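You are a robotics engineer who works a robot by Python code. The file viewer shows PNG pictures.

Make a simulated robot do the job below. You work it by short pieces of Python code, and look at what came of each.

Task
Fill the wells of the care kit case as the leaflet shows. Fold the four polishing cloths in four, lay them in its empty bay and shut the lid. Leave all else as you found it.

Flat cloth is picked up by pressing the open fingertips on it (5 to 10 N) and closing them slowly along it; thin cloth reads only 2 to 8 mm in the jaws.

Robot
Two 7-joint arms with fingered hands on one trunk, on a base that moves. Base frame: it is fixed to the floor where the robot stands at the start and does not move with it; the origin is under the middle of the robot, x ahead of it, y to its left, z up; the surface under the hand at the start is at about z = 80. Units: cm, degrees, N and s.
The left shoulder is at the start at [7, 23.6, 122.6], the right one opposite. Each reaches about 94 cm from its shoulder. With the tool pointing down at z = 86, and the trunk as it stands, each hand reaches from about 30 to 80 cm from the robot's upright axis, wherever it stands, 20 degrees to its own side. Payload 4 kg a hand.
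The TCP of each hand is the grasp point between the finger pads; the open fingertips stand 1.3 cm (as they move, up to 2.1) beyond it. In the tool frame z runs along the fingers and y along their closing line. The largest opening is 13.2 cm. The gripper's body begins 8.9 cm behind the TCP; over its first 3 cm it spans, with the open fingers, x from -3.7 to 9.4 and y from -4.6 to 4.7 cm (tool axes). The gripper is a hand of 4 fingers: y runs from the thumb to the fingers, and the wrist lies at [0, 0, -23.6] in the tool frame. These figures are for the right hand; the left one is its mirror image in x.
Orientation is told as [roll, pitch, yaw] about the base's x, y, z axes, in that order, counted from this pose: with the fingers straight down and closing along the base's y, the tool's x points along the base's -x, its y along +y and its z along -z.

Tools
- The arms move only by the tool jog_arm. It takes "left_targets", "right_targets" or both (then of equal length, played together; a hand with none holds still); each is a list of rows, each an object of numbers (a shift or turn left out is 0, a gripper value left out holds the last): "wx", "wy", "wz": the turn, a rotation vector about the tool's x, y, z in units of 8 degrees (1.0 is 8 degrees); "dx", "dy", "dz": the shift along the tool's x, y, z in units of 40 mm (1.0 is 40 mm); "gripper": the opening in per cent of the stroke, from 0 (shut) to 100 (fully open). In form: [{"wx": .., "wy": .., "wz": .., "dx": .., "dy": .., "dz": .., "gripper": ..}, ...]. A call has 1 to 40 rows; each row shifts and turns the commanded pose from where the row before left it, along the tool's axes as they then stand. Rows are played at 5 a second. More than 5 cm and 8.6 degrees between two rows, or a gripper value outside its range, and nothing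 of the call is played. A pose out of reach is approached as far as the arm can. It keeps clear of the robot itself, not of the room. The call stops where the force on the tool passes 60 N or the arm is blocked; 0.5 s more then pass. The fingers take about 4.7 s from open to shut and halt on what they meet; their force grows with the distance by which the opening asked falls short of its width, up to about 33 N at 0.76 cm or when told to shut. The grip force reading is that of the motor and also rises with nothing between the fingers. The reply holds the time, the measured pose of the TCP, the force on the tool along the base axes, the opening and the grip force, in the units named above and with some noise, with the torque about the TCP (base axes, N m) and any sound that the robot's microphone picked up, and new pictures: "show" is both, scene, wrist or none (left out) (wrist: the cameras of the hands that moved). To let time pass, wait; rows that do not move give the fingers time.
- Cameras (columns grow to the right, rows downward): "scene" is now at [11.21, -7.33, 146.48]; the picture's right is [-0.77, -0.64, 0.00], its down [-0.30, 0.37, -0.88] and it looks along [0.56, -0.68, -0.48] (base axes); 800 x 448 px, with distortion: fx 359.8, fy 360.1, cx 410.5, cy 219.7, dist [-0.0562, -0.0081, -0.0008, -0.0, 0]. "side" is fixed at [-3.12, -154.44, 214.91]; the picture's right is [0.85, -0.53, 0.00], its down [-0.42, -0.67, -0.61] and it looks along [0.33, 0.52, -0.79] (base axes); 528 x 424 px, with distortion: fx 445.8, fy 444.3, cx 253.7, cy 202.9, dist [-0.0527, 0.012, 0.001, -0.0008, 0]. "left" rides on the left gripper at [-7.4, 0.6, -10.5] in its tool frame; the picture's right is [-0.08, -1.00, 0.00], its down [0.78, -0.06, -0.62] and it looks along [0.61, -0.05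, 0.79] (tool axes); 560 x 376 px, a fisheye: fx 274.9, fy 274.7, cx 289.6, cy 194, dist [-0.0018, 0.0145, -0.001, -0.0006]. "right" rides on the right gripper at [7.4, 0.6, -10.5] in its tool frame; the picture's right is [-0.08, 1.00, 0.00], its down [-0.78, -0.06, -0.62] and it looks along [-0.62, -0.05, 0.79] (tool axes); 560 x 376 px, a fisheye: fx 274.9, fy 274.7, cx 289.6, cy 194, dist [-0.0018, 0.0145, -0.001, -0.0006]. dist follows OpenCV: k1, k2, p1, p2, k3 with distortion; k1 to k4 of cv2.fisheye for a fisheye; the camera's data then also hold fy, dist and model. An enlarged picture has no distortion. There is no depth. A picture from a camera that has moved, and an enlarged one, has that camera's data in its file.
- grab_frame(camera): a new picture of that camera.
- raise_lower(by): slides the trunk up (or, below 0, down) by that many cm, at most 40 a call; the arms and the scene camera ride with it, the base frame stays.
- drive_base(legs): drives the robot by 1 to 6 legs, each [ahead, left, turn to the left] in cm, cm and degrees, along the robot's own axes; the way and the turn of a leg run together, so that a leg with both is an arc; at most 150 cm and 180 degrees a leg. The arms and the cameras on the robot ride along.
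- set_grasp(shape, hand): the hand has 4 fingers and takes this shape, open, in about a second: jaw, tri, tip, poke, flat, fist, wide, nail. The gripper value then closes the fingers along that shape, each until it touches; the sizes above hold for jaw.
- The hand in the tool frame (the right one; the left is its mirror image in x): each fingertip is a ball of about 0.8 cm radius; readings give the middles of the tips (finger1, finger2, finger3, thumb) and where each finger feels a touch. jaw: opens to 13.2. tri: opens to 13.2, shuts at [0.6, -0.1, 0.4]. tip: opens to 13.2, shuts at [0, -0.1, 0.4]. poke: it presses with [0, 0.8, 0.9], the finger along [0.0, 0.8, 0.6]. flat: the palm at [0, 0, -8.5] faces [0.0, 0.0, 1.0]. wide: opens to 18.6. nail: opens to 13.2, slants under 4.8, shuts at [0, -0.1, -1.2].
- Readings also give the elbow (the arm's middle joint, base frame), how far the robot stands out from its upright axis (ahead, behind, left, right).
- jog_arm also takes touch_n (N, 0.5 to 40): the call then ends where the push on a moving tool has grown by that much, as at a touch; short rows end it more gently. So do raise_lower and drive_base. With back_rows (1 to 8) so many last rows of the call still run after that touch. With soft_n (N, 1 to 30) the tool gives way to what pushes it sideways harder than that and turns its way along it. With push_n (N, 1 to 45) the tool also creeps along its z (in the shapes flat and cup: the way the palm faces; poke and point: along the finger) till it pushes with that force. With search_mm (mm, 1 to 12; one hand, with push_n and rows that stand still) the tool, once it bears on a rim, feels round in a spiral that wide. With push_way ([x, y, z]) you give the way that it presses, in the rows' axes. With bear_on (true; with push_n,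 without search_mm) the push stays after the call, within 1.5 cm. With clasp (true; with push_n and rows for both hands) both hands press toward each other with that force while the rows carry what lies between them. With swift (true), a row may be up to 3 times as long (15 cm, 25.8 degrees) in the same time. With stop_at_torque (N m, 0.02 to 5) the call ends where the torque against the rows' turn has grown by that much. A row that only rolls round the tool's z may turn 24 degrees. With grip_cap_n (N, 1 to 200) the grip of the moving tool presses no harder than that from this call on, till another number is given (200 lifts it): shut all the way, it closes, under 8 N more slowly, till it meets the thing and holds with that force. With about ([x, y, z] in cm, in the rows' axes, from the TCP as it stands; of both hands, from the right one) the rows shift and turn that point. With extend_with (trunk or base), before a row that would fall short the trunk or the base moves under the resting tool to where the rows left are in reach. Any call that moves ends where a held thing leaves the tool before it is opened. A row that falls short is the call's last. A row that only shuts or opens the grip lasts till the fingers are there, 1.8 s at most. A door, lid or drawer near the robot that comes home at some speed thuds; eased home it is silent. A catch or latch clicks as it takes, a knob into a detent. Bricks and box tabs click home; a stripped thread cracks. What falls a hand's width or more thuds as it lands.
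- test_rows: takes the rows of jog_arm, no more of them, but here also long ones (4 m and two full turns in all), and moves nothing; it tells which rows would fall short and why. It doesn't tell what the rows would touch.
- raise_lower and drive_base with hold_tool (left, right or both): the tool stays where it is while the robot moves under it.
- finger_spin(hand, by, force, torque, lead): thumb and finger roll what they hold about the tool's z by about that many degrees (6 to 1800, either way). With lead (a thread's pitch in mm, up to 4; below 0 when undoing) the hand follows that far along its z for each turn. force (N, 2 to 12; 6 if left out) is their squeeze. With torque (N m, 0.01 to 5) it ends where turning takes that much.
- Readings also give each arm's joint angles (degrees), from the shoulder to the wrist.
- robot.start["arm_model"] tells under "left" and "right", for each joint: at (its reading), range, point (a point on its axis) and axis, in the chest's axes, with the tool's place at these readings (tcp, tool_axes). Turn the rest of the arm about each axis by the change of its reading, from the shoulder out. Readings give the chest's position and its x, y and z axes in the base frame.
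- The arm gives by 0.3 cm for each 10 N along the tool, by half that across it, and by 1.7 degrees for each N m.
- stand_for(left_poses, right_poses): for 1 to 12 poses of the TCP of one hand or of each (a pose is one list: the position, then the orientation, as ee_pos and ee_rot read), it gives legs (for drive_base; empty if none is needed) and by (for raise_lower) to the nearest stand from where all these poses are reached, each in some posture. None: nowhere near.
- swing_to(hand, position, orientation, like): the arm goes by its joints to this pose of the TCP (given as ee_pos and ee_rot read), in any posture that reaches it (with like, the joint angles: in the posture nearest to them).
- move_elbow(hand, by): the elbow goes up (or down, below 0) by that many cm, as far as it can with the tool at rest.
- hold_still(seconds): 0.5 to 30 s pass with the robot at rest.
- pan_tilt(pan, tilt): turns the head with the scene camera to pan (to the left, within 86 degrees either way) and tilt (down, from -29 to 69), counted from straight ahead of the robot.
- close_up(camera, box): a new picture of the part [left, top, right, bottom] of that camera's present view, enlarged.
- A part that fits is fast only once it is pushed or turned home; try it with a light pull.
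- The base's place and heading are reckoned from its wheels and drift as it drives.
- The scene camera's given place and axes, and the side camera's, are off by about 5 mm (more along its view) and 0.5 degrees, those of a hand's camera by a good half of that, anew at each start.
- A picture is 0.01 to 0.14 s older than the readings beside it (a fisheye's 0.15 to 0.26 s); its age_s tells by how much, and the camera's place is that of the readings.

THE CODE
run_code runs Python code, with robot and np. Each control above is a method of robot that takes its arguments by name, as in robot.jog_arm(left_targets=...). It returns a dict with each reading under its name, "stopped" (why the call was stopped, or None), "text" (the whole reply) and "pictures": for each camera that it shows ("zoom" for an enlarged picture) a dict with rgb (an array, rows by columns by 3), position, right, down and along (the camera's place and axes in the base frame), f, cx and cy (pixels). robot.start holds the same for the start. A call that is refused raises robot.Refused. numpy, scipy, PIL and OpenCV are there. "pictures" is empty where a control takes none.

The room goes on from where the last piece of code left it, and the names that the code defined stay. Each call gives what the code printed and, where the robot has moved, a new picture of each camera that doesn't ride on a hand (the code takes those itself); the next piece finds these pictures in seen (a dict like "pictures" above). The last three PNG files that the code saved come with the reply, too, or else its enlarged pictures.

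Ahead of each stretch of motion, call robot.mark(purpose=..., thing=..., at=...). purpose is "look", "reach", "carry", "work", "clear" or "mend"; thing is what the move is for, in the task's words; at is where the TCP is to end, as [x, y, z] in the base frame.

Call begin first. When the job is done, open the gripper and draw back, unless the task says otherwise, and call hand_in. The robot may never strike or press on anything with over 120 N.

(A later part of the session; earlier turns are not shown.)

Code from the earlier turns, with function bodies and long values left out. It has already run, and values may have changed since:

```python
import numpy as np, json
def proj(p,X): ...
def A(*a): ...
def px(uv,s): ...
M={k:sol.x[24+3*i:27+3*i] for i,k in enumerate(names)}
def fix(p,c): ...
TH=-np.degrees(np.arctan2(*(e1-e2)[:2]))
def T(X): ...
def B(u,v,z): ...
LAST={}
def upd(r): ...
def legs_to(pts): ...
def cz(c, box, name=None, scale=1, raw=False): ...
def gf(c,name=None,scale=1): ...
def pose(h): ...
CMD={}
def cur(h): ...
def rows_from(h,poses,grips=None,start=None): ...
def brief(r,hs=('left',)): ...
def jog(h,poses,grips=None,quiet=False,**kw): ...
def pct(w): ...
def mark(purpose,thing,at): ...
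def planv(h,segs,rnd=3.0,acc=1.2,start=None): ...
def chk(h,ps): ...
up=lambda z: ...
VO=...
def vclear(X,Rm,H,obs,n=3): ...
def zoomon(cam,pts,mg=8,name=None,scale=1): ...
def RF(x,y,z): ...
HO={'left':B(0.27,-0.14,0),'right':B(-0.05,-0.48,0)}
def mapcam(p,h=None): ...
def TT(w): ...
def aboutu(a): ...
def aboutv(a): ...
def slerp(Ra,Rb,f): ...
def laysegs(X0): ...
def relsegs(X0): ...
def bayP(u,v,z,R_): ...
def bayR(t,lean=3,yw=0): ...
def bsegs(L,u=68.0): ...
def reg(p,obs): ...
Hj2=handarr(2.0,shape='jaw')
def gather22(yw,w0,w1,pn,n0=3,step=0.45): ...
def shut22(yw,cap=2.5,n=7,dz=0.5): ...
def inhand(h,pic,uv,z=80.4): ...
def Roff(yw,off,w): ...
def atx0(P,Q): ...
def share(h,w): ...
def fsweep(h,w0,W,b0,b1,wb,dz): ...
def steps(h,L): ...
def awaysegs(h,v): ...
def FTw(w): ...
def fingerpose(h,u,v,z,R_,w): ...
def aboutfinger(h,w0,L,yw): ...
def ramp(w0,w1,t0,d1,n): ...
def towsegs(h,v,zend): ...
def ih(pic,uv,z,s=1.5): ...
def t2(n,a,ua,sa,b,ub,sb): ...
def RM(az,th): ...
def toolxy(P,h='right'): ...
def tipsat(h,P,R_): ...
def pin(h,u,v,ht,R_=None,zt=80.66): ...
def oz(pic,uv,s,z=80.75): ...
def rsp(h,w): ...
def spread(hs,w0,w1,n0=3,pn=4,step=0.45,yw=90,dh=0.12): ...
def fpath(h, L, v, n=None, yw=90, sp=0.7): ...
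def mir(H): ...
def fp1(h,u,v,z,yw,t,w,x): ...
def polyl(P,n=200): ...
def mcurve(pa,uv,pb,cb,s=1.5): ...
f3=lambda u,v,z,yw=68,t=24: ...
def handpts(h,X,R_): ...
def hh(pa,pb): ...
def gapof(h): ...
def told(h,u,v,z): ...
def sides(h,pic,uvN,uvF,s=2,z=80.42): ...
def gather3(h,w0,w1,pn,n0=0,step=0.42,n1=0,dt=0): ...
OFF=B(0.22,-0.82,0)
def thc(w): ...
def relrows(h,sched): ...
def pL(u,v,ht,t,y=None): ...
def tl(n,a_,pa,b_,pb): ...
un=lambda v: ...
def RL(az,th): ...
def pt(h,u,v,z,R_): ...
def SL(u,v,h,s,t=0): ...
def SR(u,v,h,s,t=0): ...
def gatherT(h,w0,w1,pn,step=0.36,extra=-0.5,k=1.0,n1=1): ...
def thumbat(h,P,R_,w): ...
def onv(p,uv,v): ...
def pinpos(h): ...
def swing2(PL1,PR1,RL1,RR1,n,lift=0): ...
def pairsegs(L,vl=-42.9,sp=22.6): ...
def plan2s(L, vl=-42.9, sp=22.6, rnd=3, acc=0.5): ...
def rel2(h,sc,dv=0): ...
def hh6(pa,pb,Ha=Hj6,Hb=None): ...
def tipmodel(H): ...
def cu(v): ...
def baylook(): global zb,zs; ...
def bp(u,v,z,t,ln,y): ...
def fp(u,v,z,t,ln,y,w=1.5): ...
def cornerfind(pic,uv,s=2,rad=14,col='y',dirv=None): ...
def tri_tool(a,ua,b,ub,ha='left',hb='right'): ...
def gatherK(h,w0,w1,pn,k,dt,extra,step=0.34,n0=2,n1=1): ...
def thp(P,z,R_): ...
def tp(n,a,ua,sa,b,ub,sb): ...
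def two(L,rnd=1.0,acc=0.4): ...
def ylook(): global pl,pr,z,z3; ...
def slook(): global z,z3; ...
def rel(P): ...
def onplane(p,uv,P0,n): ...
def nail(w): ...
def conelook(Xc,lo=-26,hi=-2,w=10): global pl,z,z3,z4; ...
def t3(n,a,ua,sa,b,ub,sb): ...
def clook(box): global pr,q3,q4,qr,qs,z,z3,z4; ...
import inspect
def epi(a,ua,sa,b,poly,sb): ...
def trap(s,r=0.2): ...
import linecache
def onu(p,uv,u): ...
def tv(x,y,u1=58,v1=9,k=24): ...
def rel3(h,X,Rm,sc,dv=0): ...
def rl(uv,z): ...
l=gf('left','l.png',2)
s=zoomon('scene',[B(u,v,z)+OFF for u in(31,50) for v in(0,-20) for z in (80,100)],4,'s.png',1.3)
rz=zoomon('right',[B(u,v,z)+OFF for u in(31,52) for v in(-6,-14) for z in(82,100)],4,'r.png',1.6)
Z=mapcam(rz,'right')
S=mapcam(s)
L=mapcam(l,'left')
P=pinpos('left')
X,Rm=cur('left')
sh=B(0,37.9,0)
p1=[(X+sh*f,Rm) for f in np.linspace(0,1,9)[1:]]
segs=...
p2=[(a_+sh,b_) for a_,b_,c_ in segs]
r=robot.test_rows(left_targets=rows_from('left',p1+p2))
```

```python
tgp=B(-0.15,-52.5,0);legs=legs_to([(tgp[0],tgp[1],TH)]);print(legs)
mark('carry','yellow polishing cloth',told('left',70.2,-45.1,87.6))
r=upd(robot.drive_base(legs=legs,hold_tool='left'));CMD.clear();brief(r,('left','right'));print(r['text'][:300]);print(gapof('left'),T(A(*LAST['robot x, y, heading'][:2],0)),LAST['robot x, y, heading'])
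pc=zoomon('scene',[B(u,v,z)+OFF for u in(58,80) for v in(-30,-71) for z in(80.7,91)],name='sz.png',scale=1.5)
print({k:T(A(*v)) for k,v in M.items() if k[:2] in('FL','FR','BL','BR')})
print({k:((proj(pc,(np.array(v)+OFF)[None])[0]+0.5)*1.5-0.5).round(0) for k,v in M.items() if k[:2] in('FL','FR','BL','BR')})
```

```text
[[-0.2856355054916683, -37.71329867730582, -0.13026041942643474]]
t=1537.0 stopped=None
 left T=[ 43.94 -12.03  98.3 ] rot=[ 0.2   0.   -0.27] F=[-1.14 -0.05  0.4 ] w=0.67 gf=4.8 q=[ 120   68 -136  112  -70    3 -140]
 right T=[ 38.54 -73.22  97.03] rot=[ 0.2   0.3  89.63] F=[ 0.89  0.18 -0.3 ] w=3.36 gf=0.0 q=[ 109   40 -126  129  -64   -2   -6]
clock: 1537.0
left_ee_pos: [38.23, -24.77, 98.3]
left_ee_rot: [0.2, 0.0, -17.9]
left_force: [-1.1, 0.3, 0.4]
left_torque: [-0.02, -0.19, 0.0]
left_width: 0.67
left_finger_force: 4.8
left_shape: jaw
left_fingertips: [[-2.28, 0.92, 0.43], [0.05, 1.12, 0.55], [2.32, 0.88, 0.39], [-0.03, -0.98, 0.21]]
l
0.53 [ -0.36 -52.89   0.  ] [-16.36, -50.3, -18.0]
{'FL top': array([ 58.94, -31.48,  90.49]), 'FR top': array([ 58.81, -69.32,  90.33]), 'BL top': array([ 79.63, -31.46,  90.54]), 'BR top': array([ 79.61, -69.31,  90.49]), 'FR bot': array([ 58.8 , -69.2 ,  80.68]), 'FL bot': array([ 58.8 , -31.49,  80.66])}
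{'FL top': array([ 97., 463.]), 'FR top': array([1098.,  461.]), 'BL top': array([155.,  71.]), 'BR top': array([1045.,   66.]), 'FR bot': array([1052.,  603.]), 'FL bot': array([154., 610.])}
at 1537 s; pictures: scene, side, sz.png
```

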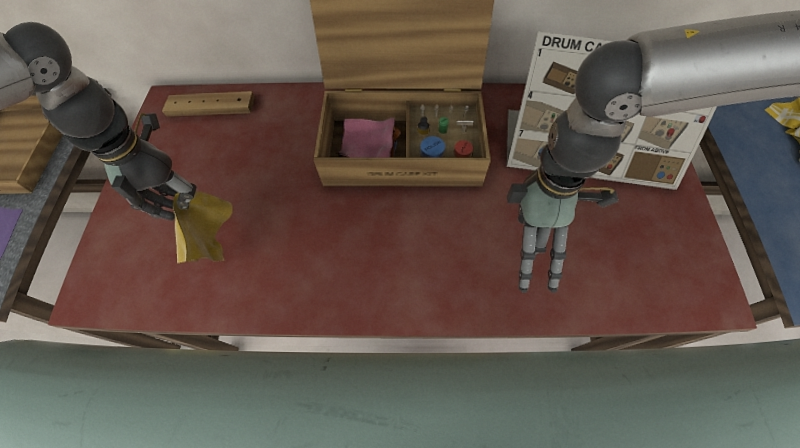

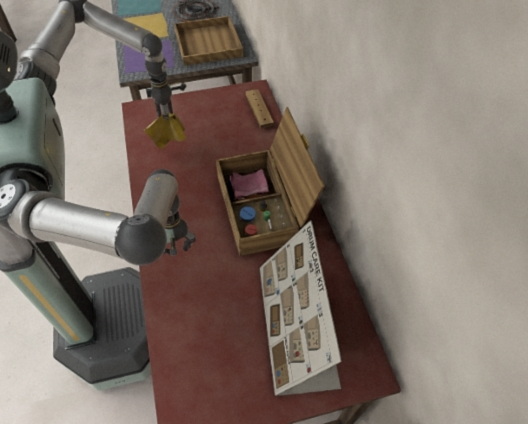

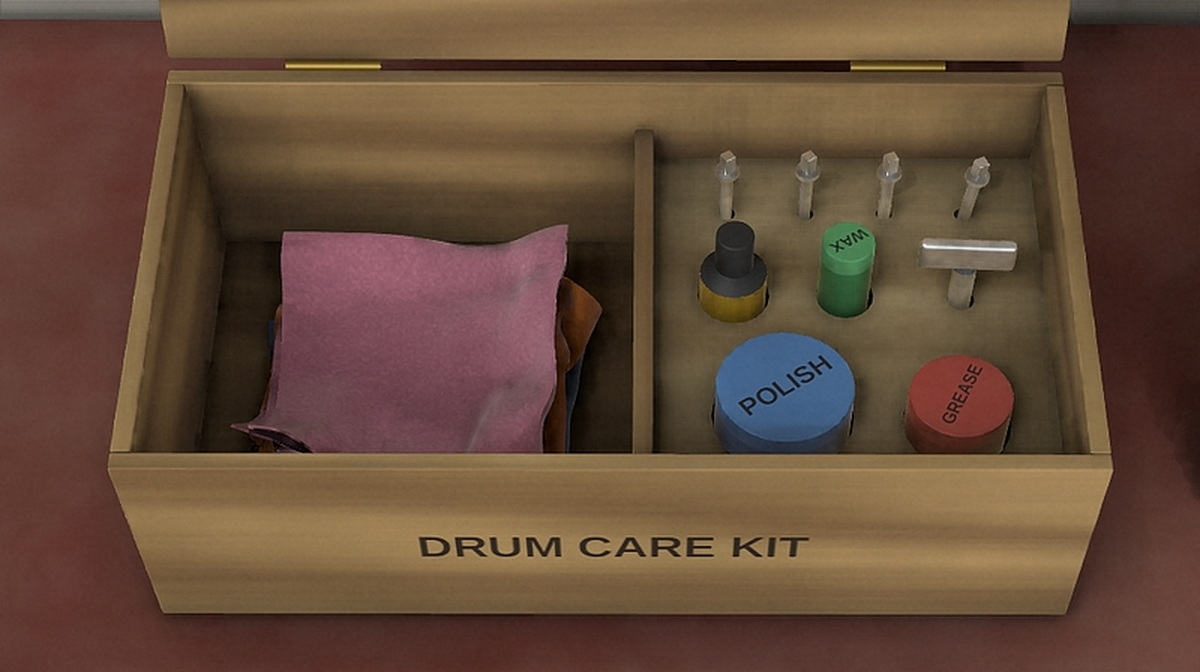

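```python
obs={'FL top':(109,470),'FR top':(1113,470),'BL top':(168,71),'BR top':(1061,73),'FR bot':(1066,614),'FL bot':(164,612)}
OFFn=reg(pc,{k:px(v,1.5) for k,v in obs.items()});print(T(OFFn),T(OFF))
zs=cz('side',[224,160,274,200],'b.png',2)
Xt,Rm=pose('left')
z2=zoomon('scene',[Xt+B(-12,8,-16),Xt+B(9,-8,4),Xt+B(9,8,4),Xt+B(-12,-8,-16),Xt+B(9,-8,-14)],mg=4,name='a.png',scale=1.3)
z3=zoomon('side',[Xt+B(-12,8,-16),Xt+B(9,-8,4),Xt+B(9,8,4),Xt+B(-12,-8,-16),Xt+B(9,-8,-14)],mg=4,name='c.png',scale=1.5)
```

```text
FL top [ 58.94 -31.48  90.49] [-0.11 -1.3   0.  ]
FR top [ 58.81 -69.32  90.33] [-0.21 -1.33  0.  ]
BL top [ 79.63 -31.46  90.54] [ 0.19 -1.37  0.  ]
BR top [ 79.61 -69.31  90.49] [-0.22 -1.48  0.  ]
FR bot [ 58.8  -69.2   80.68] [-0.35 -1.36  0.  ]
FL bot [ 58.8  -31.49  80.66] [ 0.12 -1.23  0.  ]
[-0.1  -1.34  0.  ] [ 0.22 -0.82  0.  ]
at 1538 s; pictures: b.png, a.png, c.png
```

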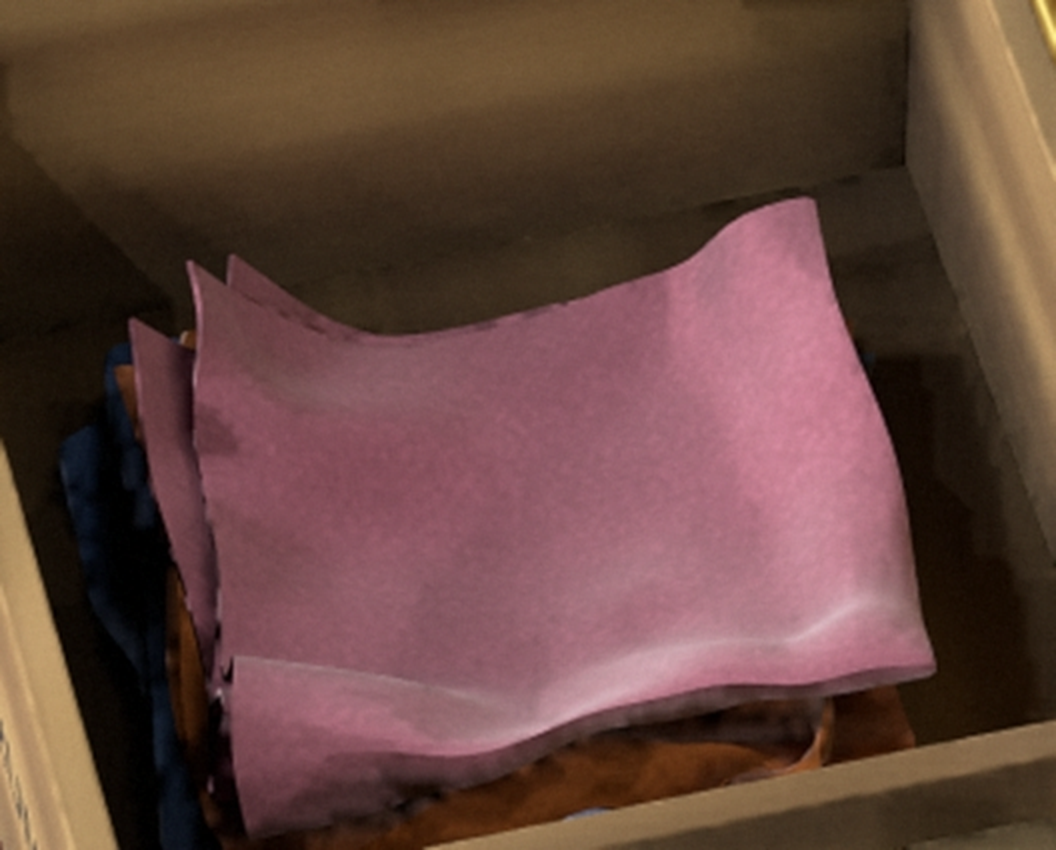

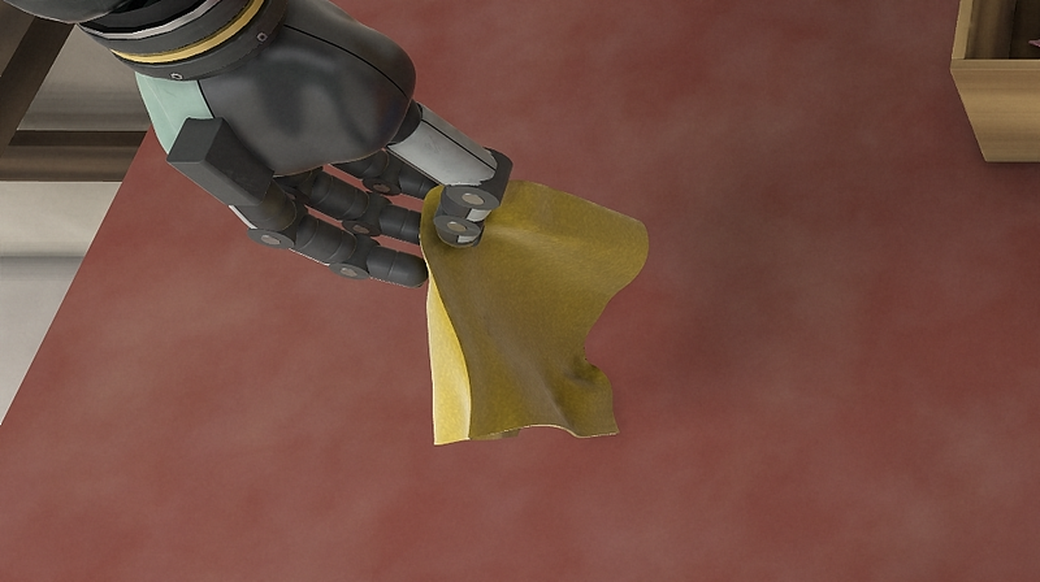

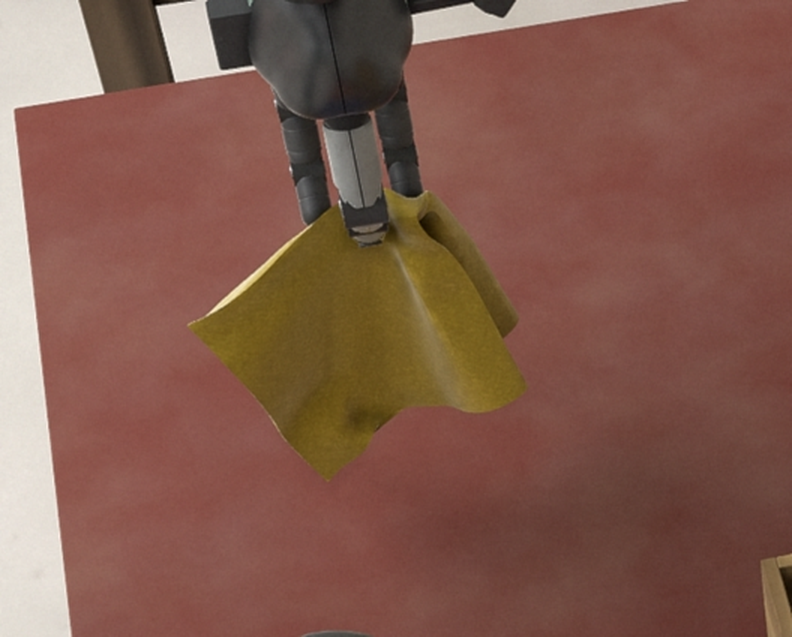

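```python
OFF=OFFn.copy()
Sc=mapcam(pc);Zs=dict(zs);Zs0=mapcam(zs)
for nm,ua,ub in [('far L',(284,232),(810,199)),('far R',(568,225),(933,668)),('near L',(231,426),(190,261))]: t3(nm,Sc,ua,1.5,Zs0,ub,2)
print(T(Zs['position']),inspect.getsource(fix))
for nm,uv in [('near R',(245,836)),('near R crest',(234,658)),('mid R',(540,730)),('centre',(560,500))]: print(nm,[oz(Zs0,uv,2,z) for z in (85,86.5)])
segsA=bsegs([(-24.0,99.9,0,0,2.0)],u=70.3)
X,Rm=cur('left')
segs=[(told('left',62,-19,99.7),bayR(0,2,0),2.2)]+bsegs([(-26,99.6,0,0,1.8),(-36,98.6,0,1,1.4),(-39.8,93.8,0,2,1.3),(-41.8,89.3,0,4,1.2)],u=70.3)+[(*bp(70.2,-45.0,87.6,2,7,13),0.8)]
ps=planv('left',segs,rnd=3,acc=0.5);print(len(ps),min(vclear(X-OFF-HO['left']+up(.35),R_,Hj2,VO,1)[0] for X,R_ in ps))
print([tuple(T(p[0]-OFF-HO['left']).round(0)) for p in ps[::3]])
```

```text
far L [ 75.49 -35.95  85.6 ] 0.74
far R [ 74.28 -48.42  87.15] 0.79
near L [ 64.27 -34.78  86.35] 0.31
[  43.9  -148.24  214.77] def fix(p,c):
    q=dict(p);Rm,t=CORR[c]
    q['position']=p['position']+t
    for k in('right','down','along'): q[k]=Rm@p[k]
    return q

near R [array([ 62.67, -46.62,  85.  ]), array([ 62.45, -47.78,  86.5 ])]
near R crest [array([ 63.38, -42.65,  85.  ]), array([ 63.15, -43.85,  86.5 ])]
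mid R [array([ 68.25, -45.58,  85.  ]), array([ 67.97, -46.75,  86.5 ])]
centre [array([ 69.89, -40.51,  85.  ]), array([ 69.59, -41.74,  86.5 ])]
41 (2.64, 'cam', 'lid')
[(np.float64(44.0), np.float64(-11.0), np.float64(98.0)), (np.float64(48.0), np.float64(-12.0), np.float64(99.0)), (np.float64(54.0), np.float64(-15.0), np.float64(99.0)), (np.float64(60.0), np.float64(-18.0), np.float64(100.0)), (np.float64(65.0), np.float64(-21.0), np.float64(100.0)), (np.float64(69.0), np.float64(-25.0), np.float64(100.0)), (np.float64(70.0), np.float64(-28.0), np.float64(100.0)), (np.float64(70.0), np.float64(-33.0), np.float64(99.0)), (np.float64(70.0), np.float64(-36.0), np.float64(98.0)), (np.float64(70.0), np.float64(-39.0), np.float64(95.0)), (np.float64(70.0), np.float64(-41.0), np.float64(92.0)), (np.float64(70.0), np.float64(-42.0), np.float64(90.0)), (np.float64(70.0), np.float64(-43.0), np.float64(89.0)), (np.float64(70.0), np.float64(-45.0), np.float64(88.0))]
at 1538 s; pictures: none, as the robot has not moved
```

```python
for nm,ua,ub in [('far L',(284,232),(810,199)),('far R',(568,225),(933,668)),('near L',(231,426),(190,261))]: t3(nm,Sc,ua,1.5,Zs,ub,2)
zs2=cz('side',[205,140,305,265],'b.png',1.6)
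for k in ('FL top','BL top','FR top'):
    print(k,((proj(zs2,np.array(M[k])[None])[0]+.5)*1.6-.5).round(0),((proj(zs2,(np.array(M[k])+OFF)[None])[0]+.5)*1.6-.5).round(0))
```

```text
far L [ 76.11 -35.8   84.95] 0.09
far R [ 74.94 -48.38  86.47] 0.04
near L [ 64.83 -34.6   85.65] 0.52
FL top [213. 107.] [215. 120.]
BL top [496.  54.] [499.  67.]
FR top [333. 548.] [336. 566.]
at 1538 s; pictures: b.png
```

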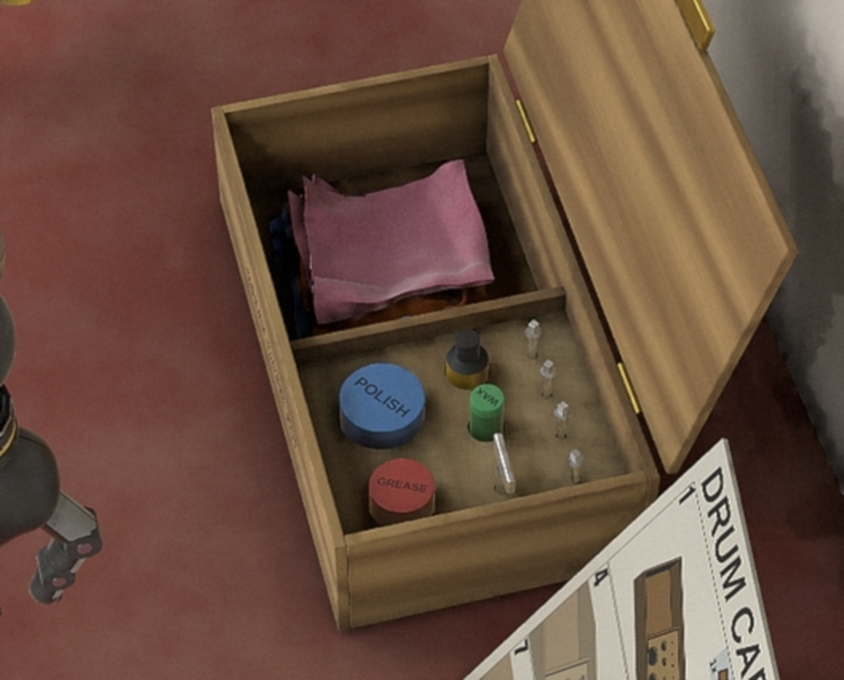

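```python
segs=[(told('left',62,-19,98.6),bayR(0,2,0),2.6)]+bsegs([(-26,98.2,0,0,2.0),(-35.5,97.3,0,1,1.4),(-39.8,93.4,0,2,1.3),(-41.8,89.5,0,5,1.2)],u=70.3)+[(*bp(70.2,-45.0,87.7,2,7,13),0.9)]
ps=planv('left',segs,rnd=3,acc=0.55);cl=min(vclear(X-OFF-HO['left']+up(.35),R_,Hj2,VO,1)[0] for X,R_ in ps);print(len(ps),cl)
if len(ps)<=40 and cl[0]>1.8 and chk('left',ps):
    mark('carry','yellow polishing cloth',ps[-1][0])
    r=jog('left',ps);print(gapof('left'))
    z1=cz('scene',[325,95,415,165],'a.png',1.3)
    z2=cz('side',[218,150,278,205],'b.png',1.8)
    l=gf('left','c.png',2)
```

```text
37 (2.66, 'cam', 'lid')
t=1546.3 stopped=None
 left T=[ 70.35 -46.5   87.88] rot=[-3.4  -7.   13.03] F=[-0.57 -0.18  0.3 ] w=0.64 gf=5.2 q=[  83   -4 -123   33  -58   18 -121]
 left joints allow a turn about the tool's z of: [70.0, -340.0]
0.53
at 1546 s; pictures: scene, side, a.png, b.png, c.png
```

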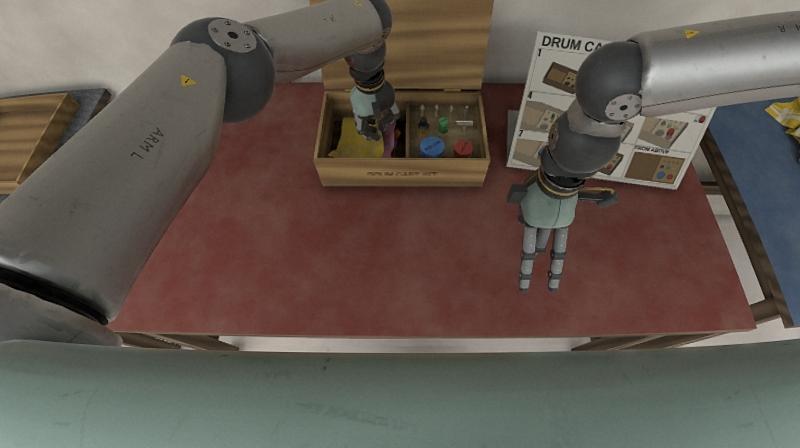

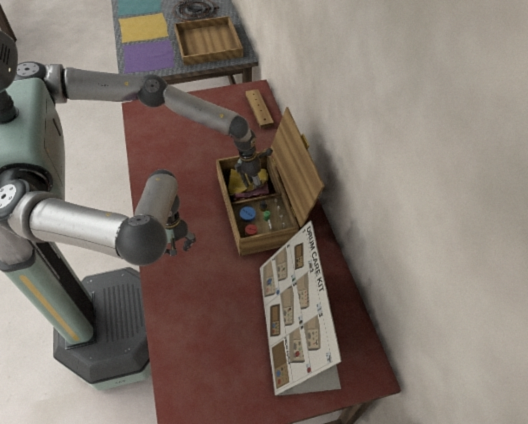

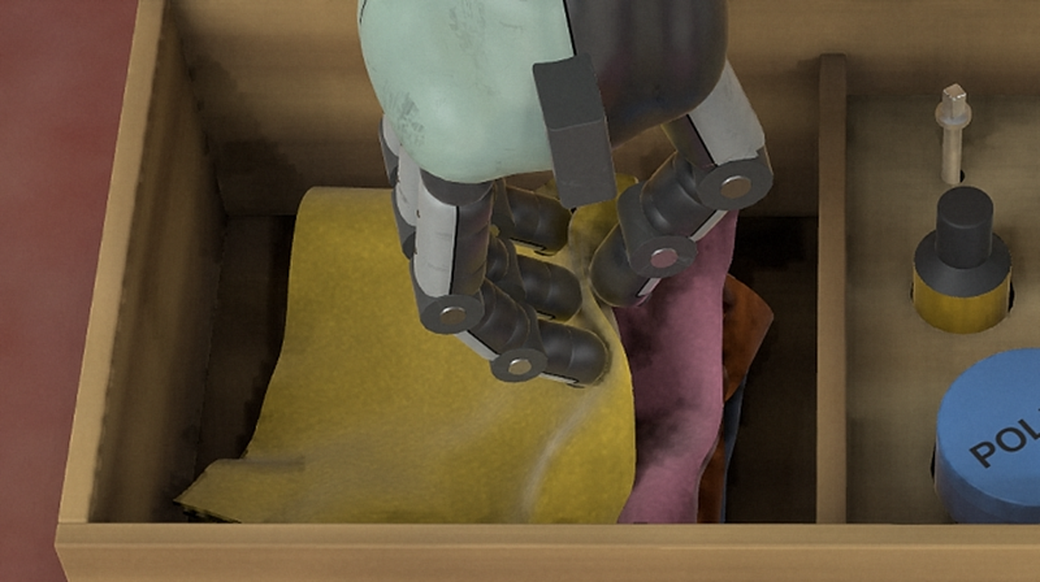

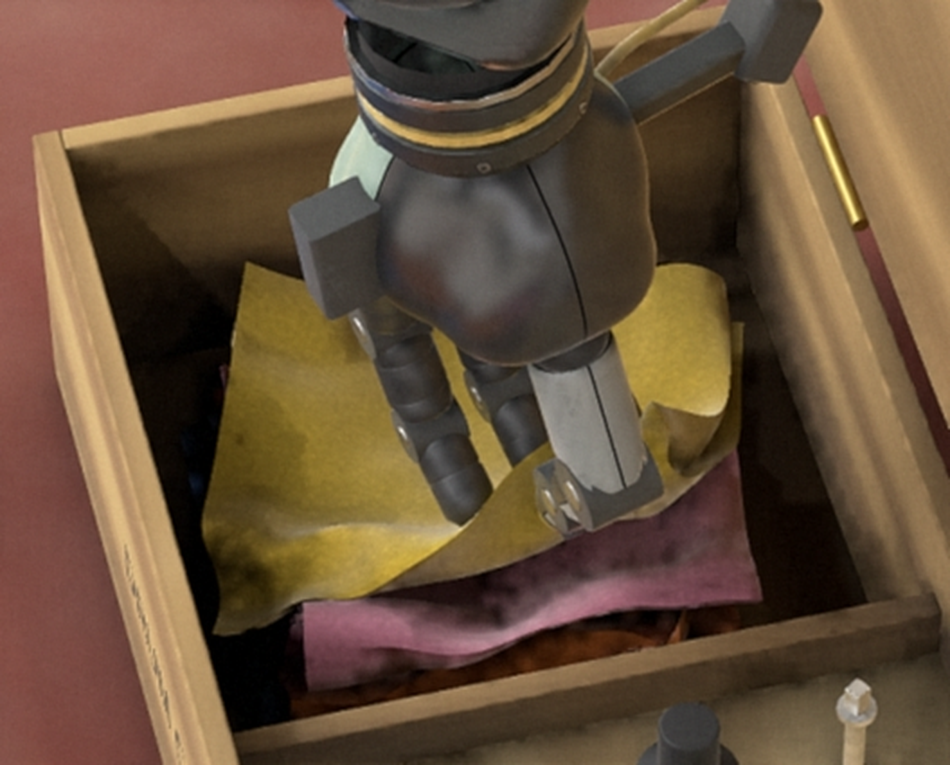

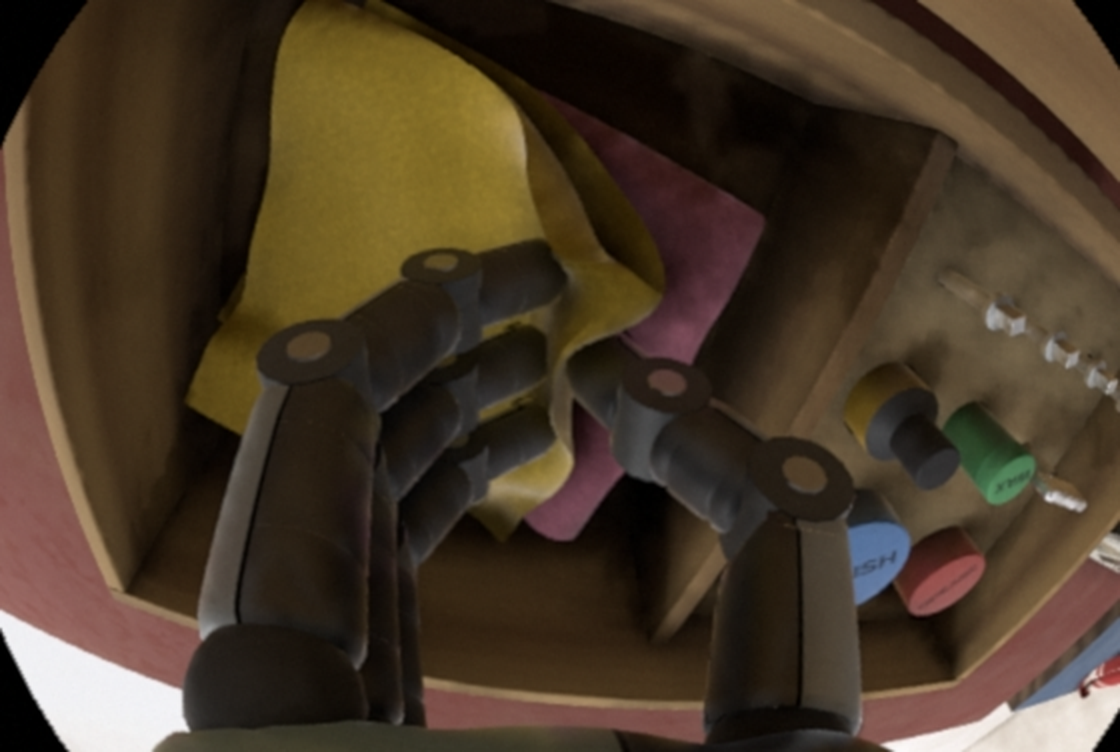

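```python
Xt,Rm=pose('left');print([T(Xt+Rm@A(*t)-OFF-HO['left']+up(.35)).round(1) for t in LAST['left_fingertips']])
Ls=[((69.9,-43.9,87.7,9,6,11),0.7),((67.6,-44.4,87.7,20,4,8),1.0),((66.6,-45.5,87.9,25,3,6),0.9),((66.4,-46.8,89.0,27,3,5),1.0),((66.2,-46.4,93.0,22,3,4),1.6),((62,-43,98,12,3,4),2.0)]
segs=[fp(*L,w=1.9)+(s_,) for L,s_ in Ls]
ps=[cur('left')]*2+planv('left',segs[:5],rnd=1.2,acc=0.5)
cl=min(vclear(X-OFF-HO['left']+up(.35),R_,Hj2,VO,1)[0] for X,R_ in ps);print(len(ps),cl)
if cl[0]>0.8 and chk('left',ps):
    mark('clear','yellow polishing cloth',ps[-1][0])
    r=jog('left',ps,[pct(1.9)]+[None]*(len(ps)-1),grip_cap_n=200)
    z1=cz('scene',[325,95,415,165],'a.png',1.3)
    z2=cz('side',[218,150,278,205],'b.png',1.8)
    l=gf('left','c.png',2)
```

```text
[array([ 72.2, -43.6,  88. ]), array([ 70. , -44. ,  87.6]), array([ 67.8, -44.7,  87.5]), array([ 70.4, -46. ,  88.1])]
24 (1.64, 'tnail', 'div')
t=1552.2 stopped=None
 left T=[ 66.31 -49.44  93.89] rot=[-22.3   -2.8    4.03] F=[-0.78  0.49  0.2 ] w=1.86 gf=0.1 q=[  88   17 -110   63  -51   19 -124]
 left joints allow a turn about the tool's z of: [70.0, -330.0]
at 1552 s; pictures: scene, side, a.png, b.png, c.png
```

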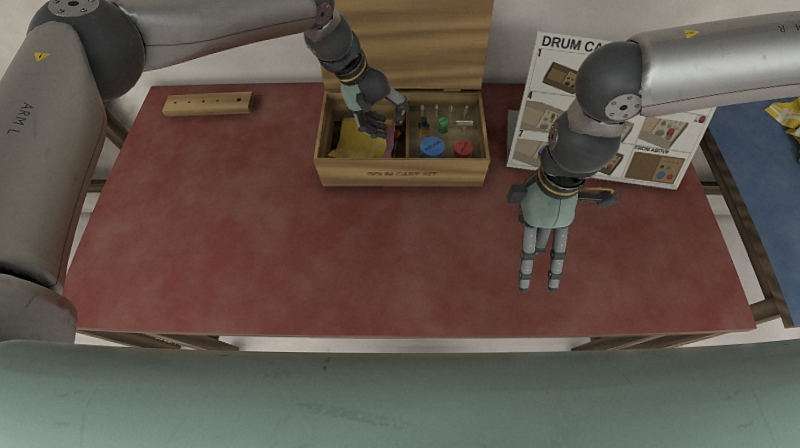

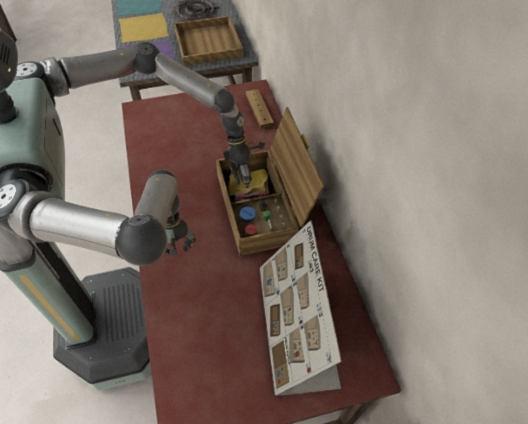

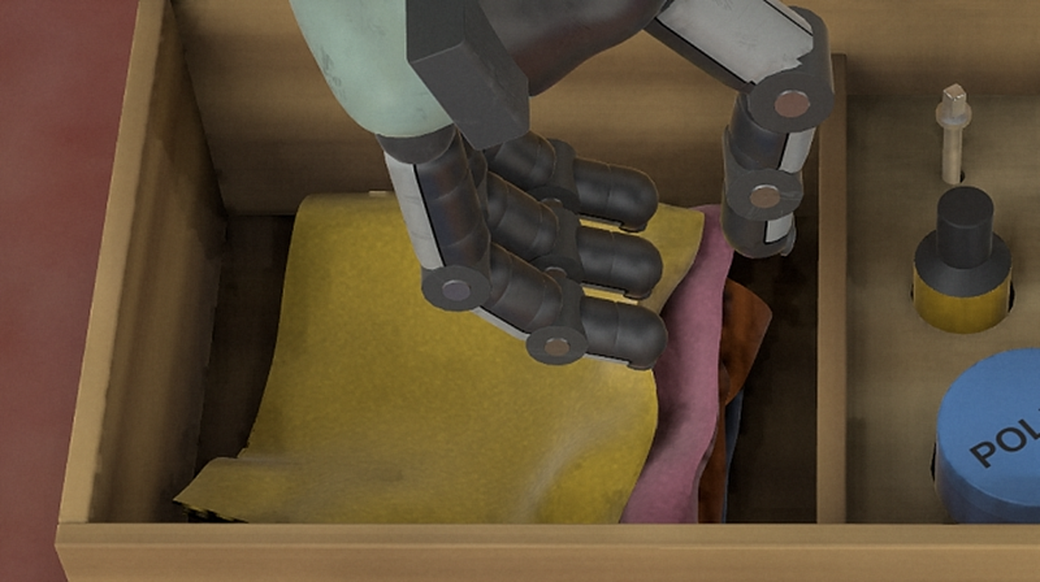

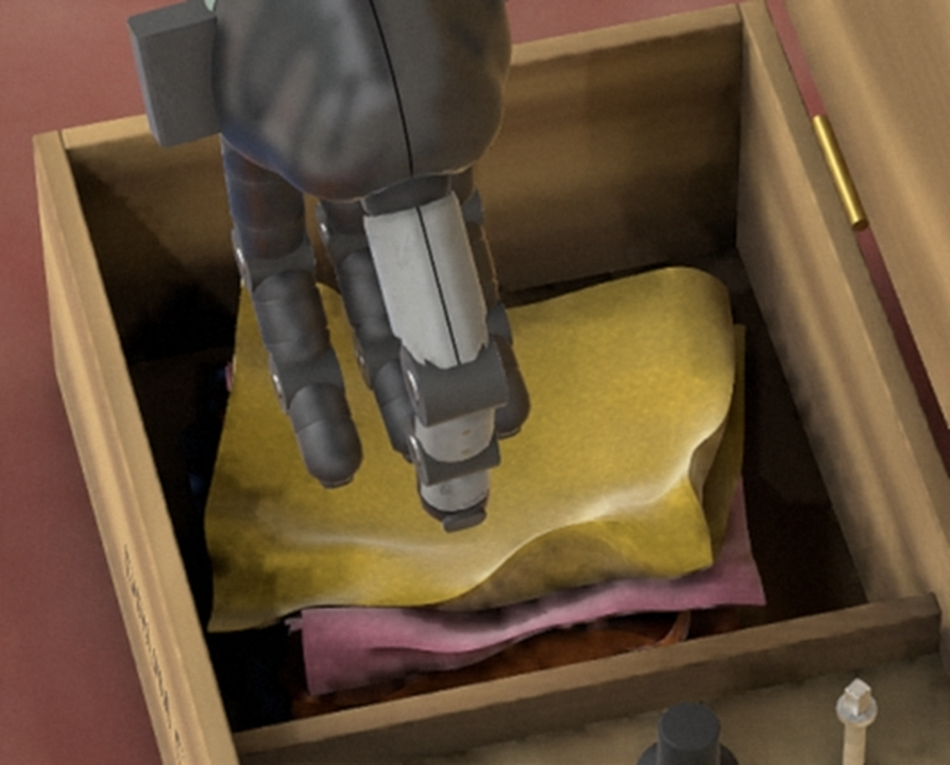

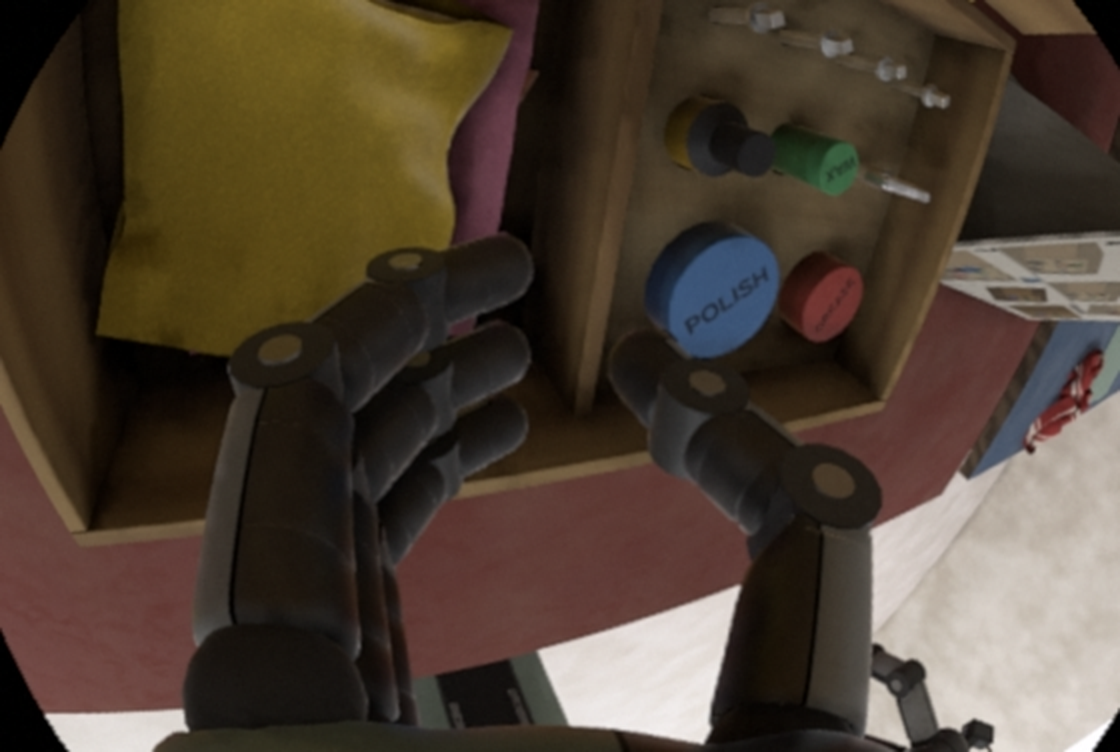

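```python
tb=[B(u,v,z) for u in(83,89) for v in(-46,-55) for z in(108,114)]
ts=zoomon('side',tb,6,'b.png',2)
tr=zoomon('right',[p+OFF for p in tb],8,'c.png',1.6)
rr=gf('right','a.png',2)
print({k:T(A(*v)) for k,v in M.items() if np.ndim(v)==1 and len(v)==3})
```

```text
{'FL top': array([ 58.94, -31.48,  90.49]), 'FR top': array([ 58.81, -69.32,  90.33]), 'BL top': array([ 79.63, -31.46,  90.54]), 'BR top': array([ 79.61, -69.31,  90.49]), 'FR bot': array([ 58.8 , -69.2 ,  80.68]), 'key': array([ 70.85, -64.99,  86.32]), 'rod4': array([ 75.65, -65.42,  86.34]), 'div back': array([ 78.78, -51.62,  87.97]), 'b FR': array([ 53.79, -49.34,  80.66]), 'o FL': array([ 54.6 , -52.36,  80.61]), 'lidBR': array([ 80.22, -69.37,  90.77]), 'FL bot': array([ 58.8 , -31.49,  80.66]), 'rod2 top': array([84.85,  8.25, 86.32]), 'rod3 top': array([85.  ,  4.27, 86.31]), 'rod4 top': array([85.11,  0.27, 86.32]), 'rod1 h': array([84.73, 12.26, 82.82]), 'rod2 h': array([84.86,  8.25, 82.9 ]), 'rod3 h': array([84.99,  4.28, 82.88]), 'rod4 h': array([85.14,  0.29, 82.84]), 'key h': array([85.39, -5.7 , 82.78]), 'rack FL': array([81.66, 15.1 , 82.86]), 'rack BL': array([87.63, 15.33, 82.84]), 'rack FR': array([82.45, -8.82, 82.72]), 'rack BR': array([88.4 , -8.59, 82.86]), 'rack FRb': array([82.43, -8.78, 80.73]), 'keyL': array([85.33, -3.82, 86.19]), 'keyR': array([85.43, -7.71, 86.2 ]), 'y FR': array([ 55.01, -17.21,  80.55]), 'b FL': array([ 55.49, -22.37,  80.67]), 'wax': array([ 74.3 , -21.42,  85.52]), 'grease': array([60.47, -4.8 , 84.06]), 'polish': array([ 63.16, -24.53,  83.85]), 'bottle': array([67.49, 13.98, 85.87]), 'rod1': array([ 75.64, -55.21,  86.34]), 'rod2': array([ 75.64, -58.59,  86.34]), 'rod3': array([ 75.63, -62.02,  86.31]), 'y NL': array([27.14,  9.7 , 80.69]), 'y NR':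 array([ 27.86, -17.37,  80.7 ]), 'b NL': array([ 28.6 , -20.21,  80.7 ]), 'T NL': array([24.72, 24.4 , 80.56]), 'wblue': array([ 64.72, -57.35,  86.33]), 'wred': array([ 64.23, -64.49,  86.33]), 'wbottle': array([ 71.04, -55.43,  86.33]), 'wwax': array([ 71.03, -60.11,  86.33]), 'rod1 top': array([84.73, 12.26, 86.32]), 'f tip': array([ 73.8 , -49.41,  81.43]), 'f collar': array([ 77.62, -50.6 ,  81.95]), 'f head end': array([ 78.35, -50.89,  82.1 ]), 'f corner': array([ 79.  , -51.34,  81.1 ])}
at 1552 s; pictures: b.png, c.png, a.png
```

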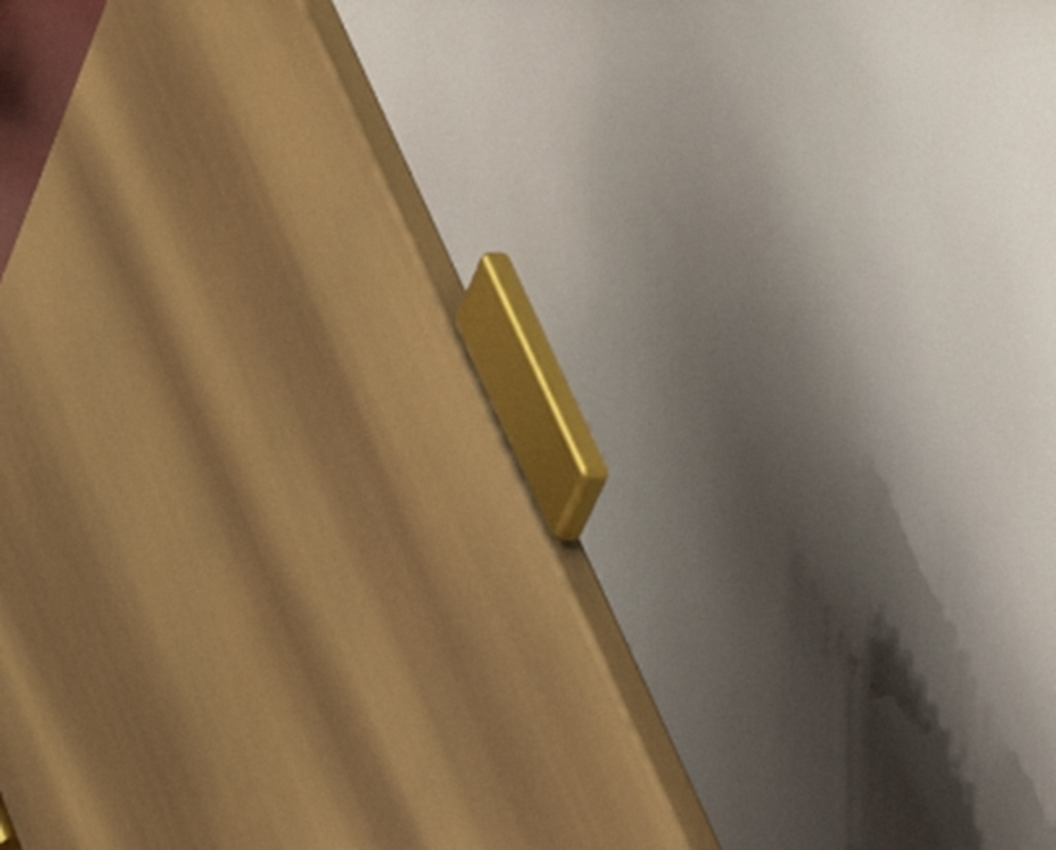

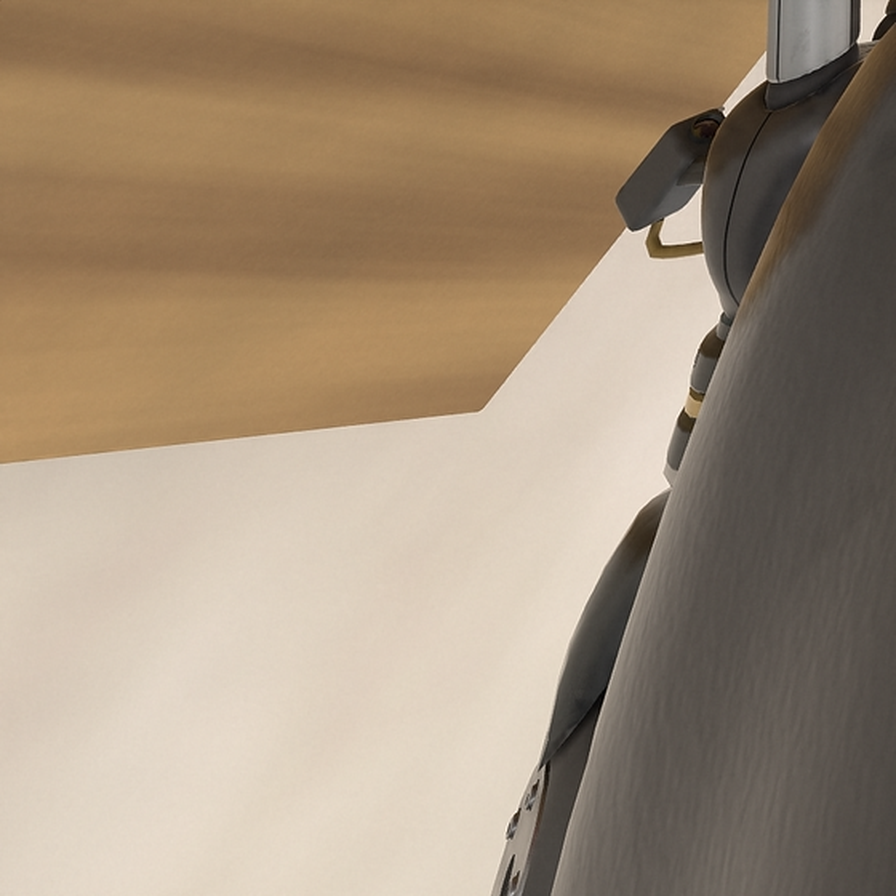

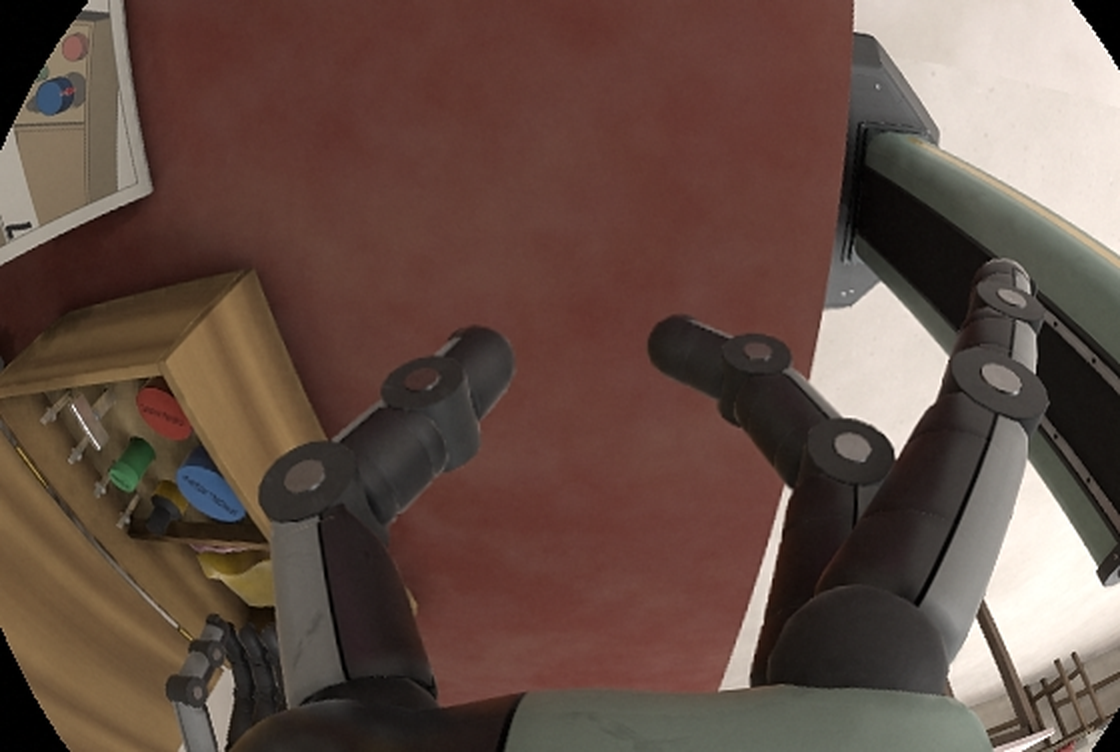

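```python
t1=zoomon('side',[B(u,-69.3,z) for u in(83,88) for z in(108,113)],6,'a.png',1.5)
t2=zoomon('side',[B(u,v,z) for u in(78,82) for z in(89,93) for v in (-70,-60)],4,'b.png',1.5)
t3_=zoomon('side',[B(u,-31.5,z) for u in(83,88) for z in(108,113)],6,'c.png',1.5)
```

```text
at 1552 s; pictures: a.png, b.png, c.png
```

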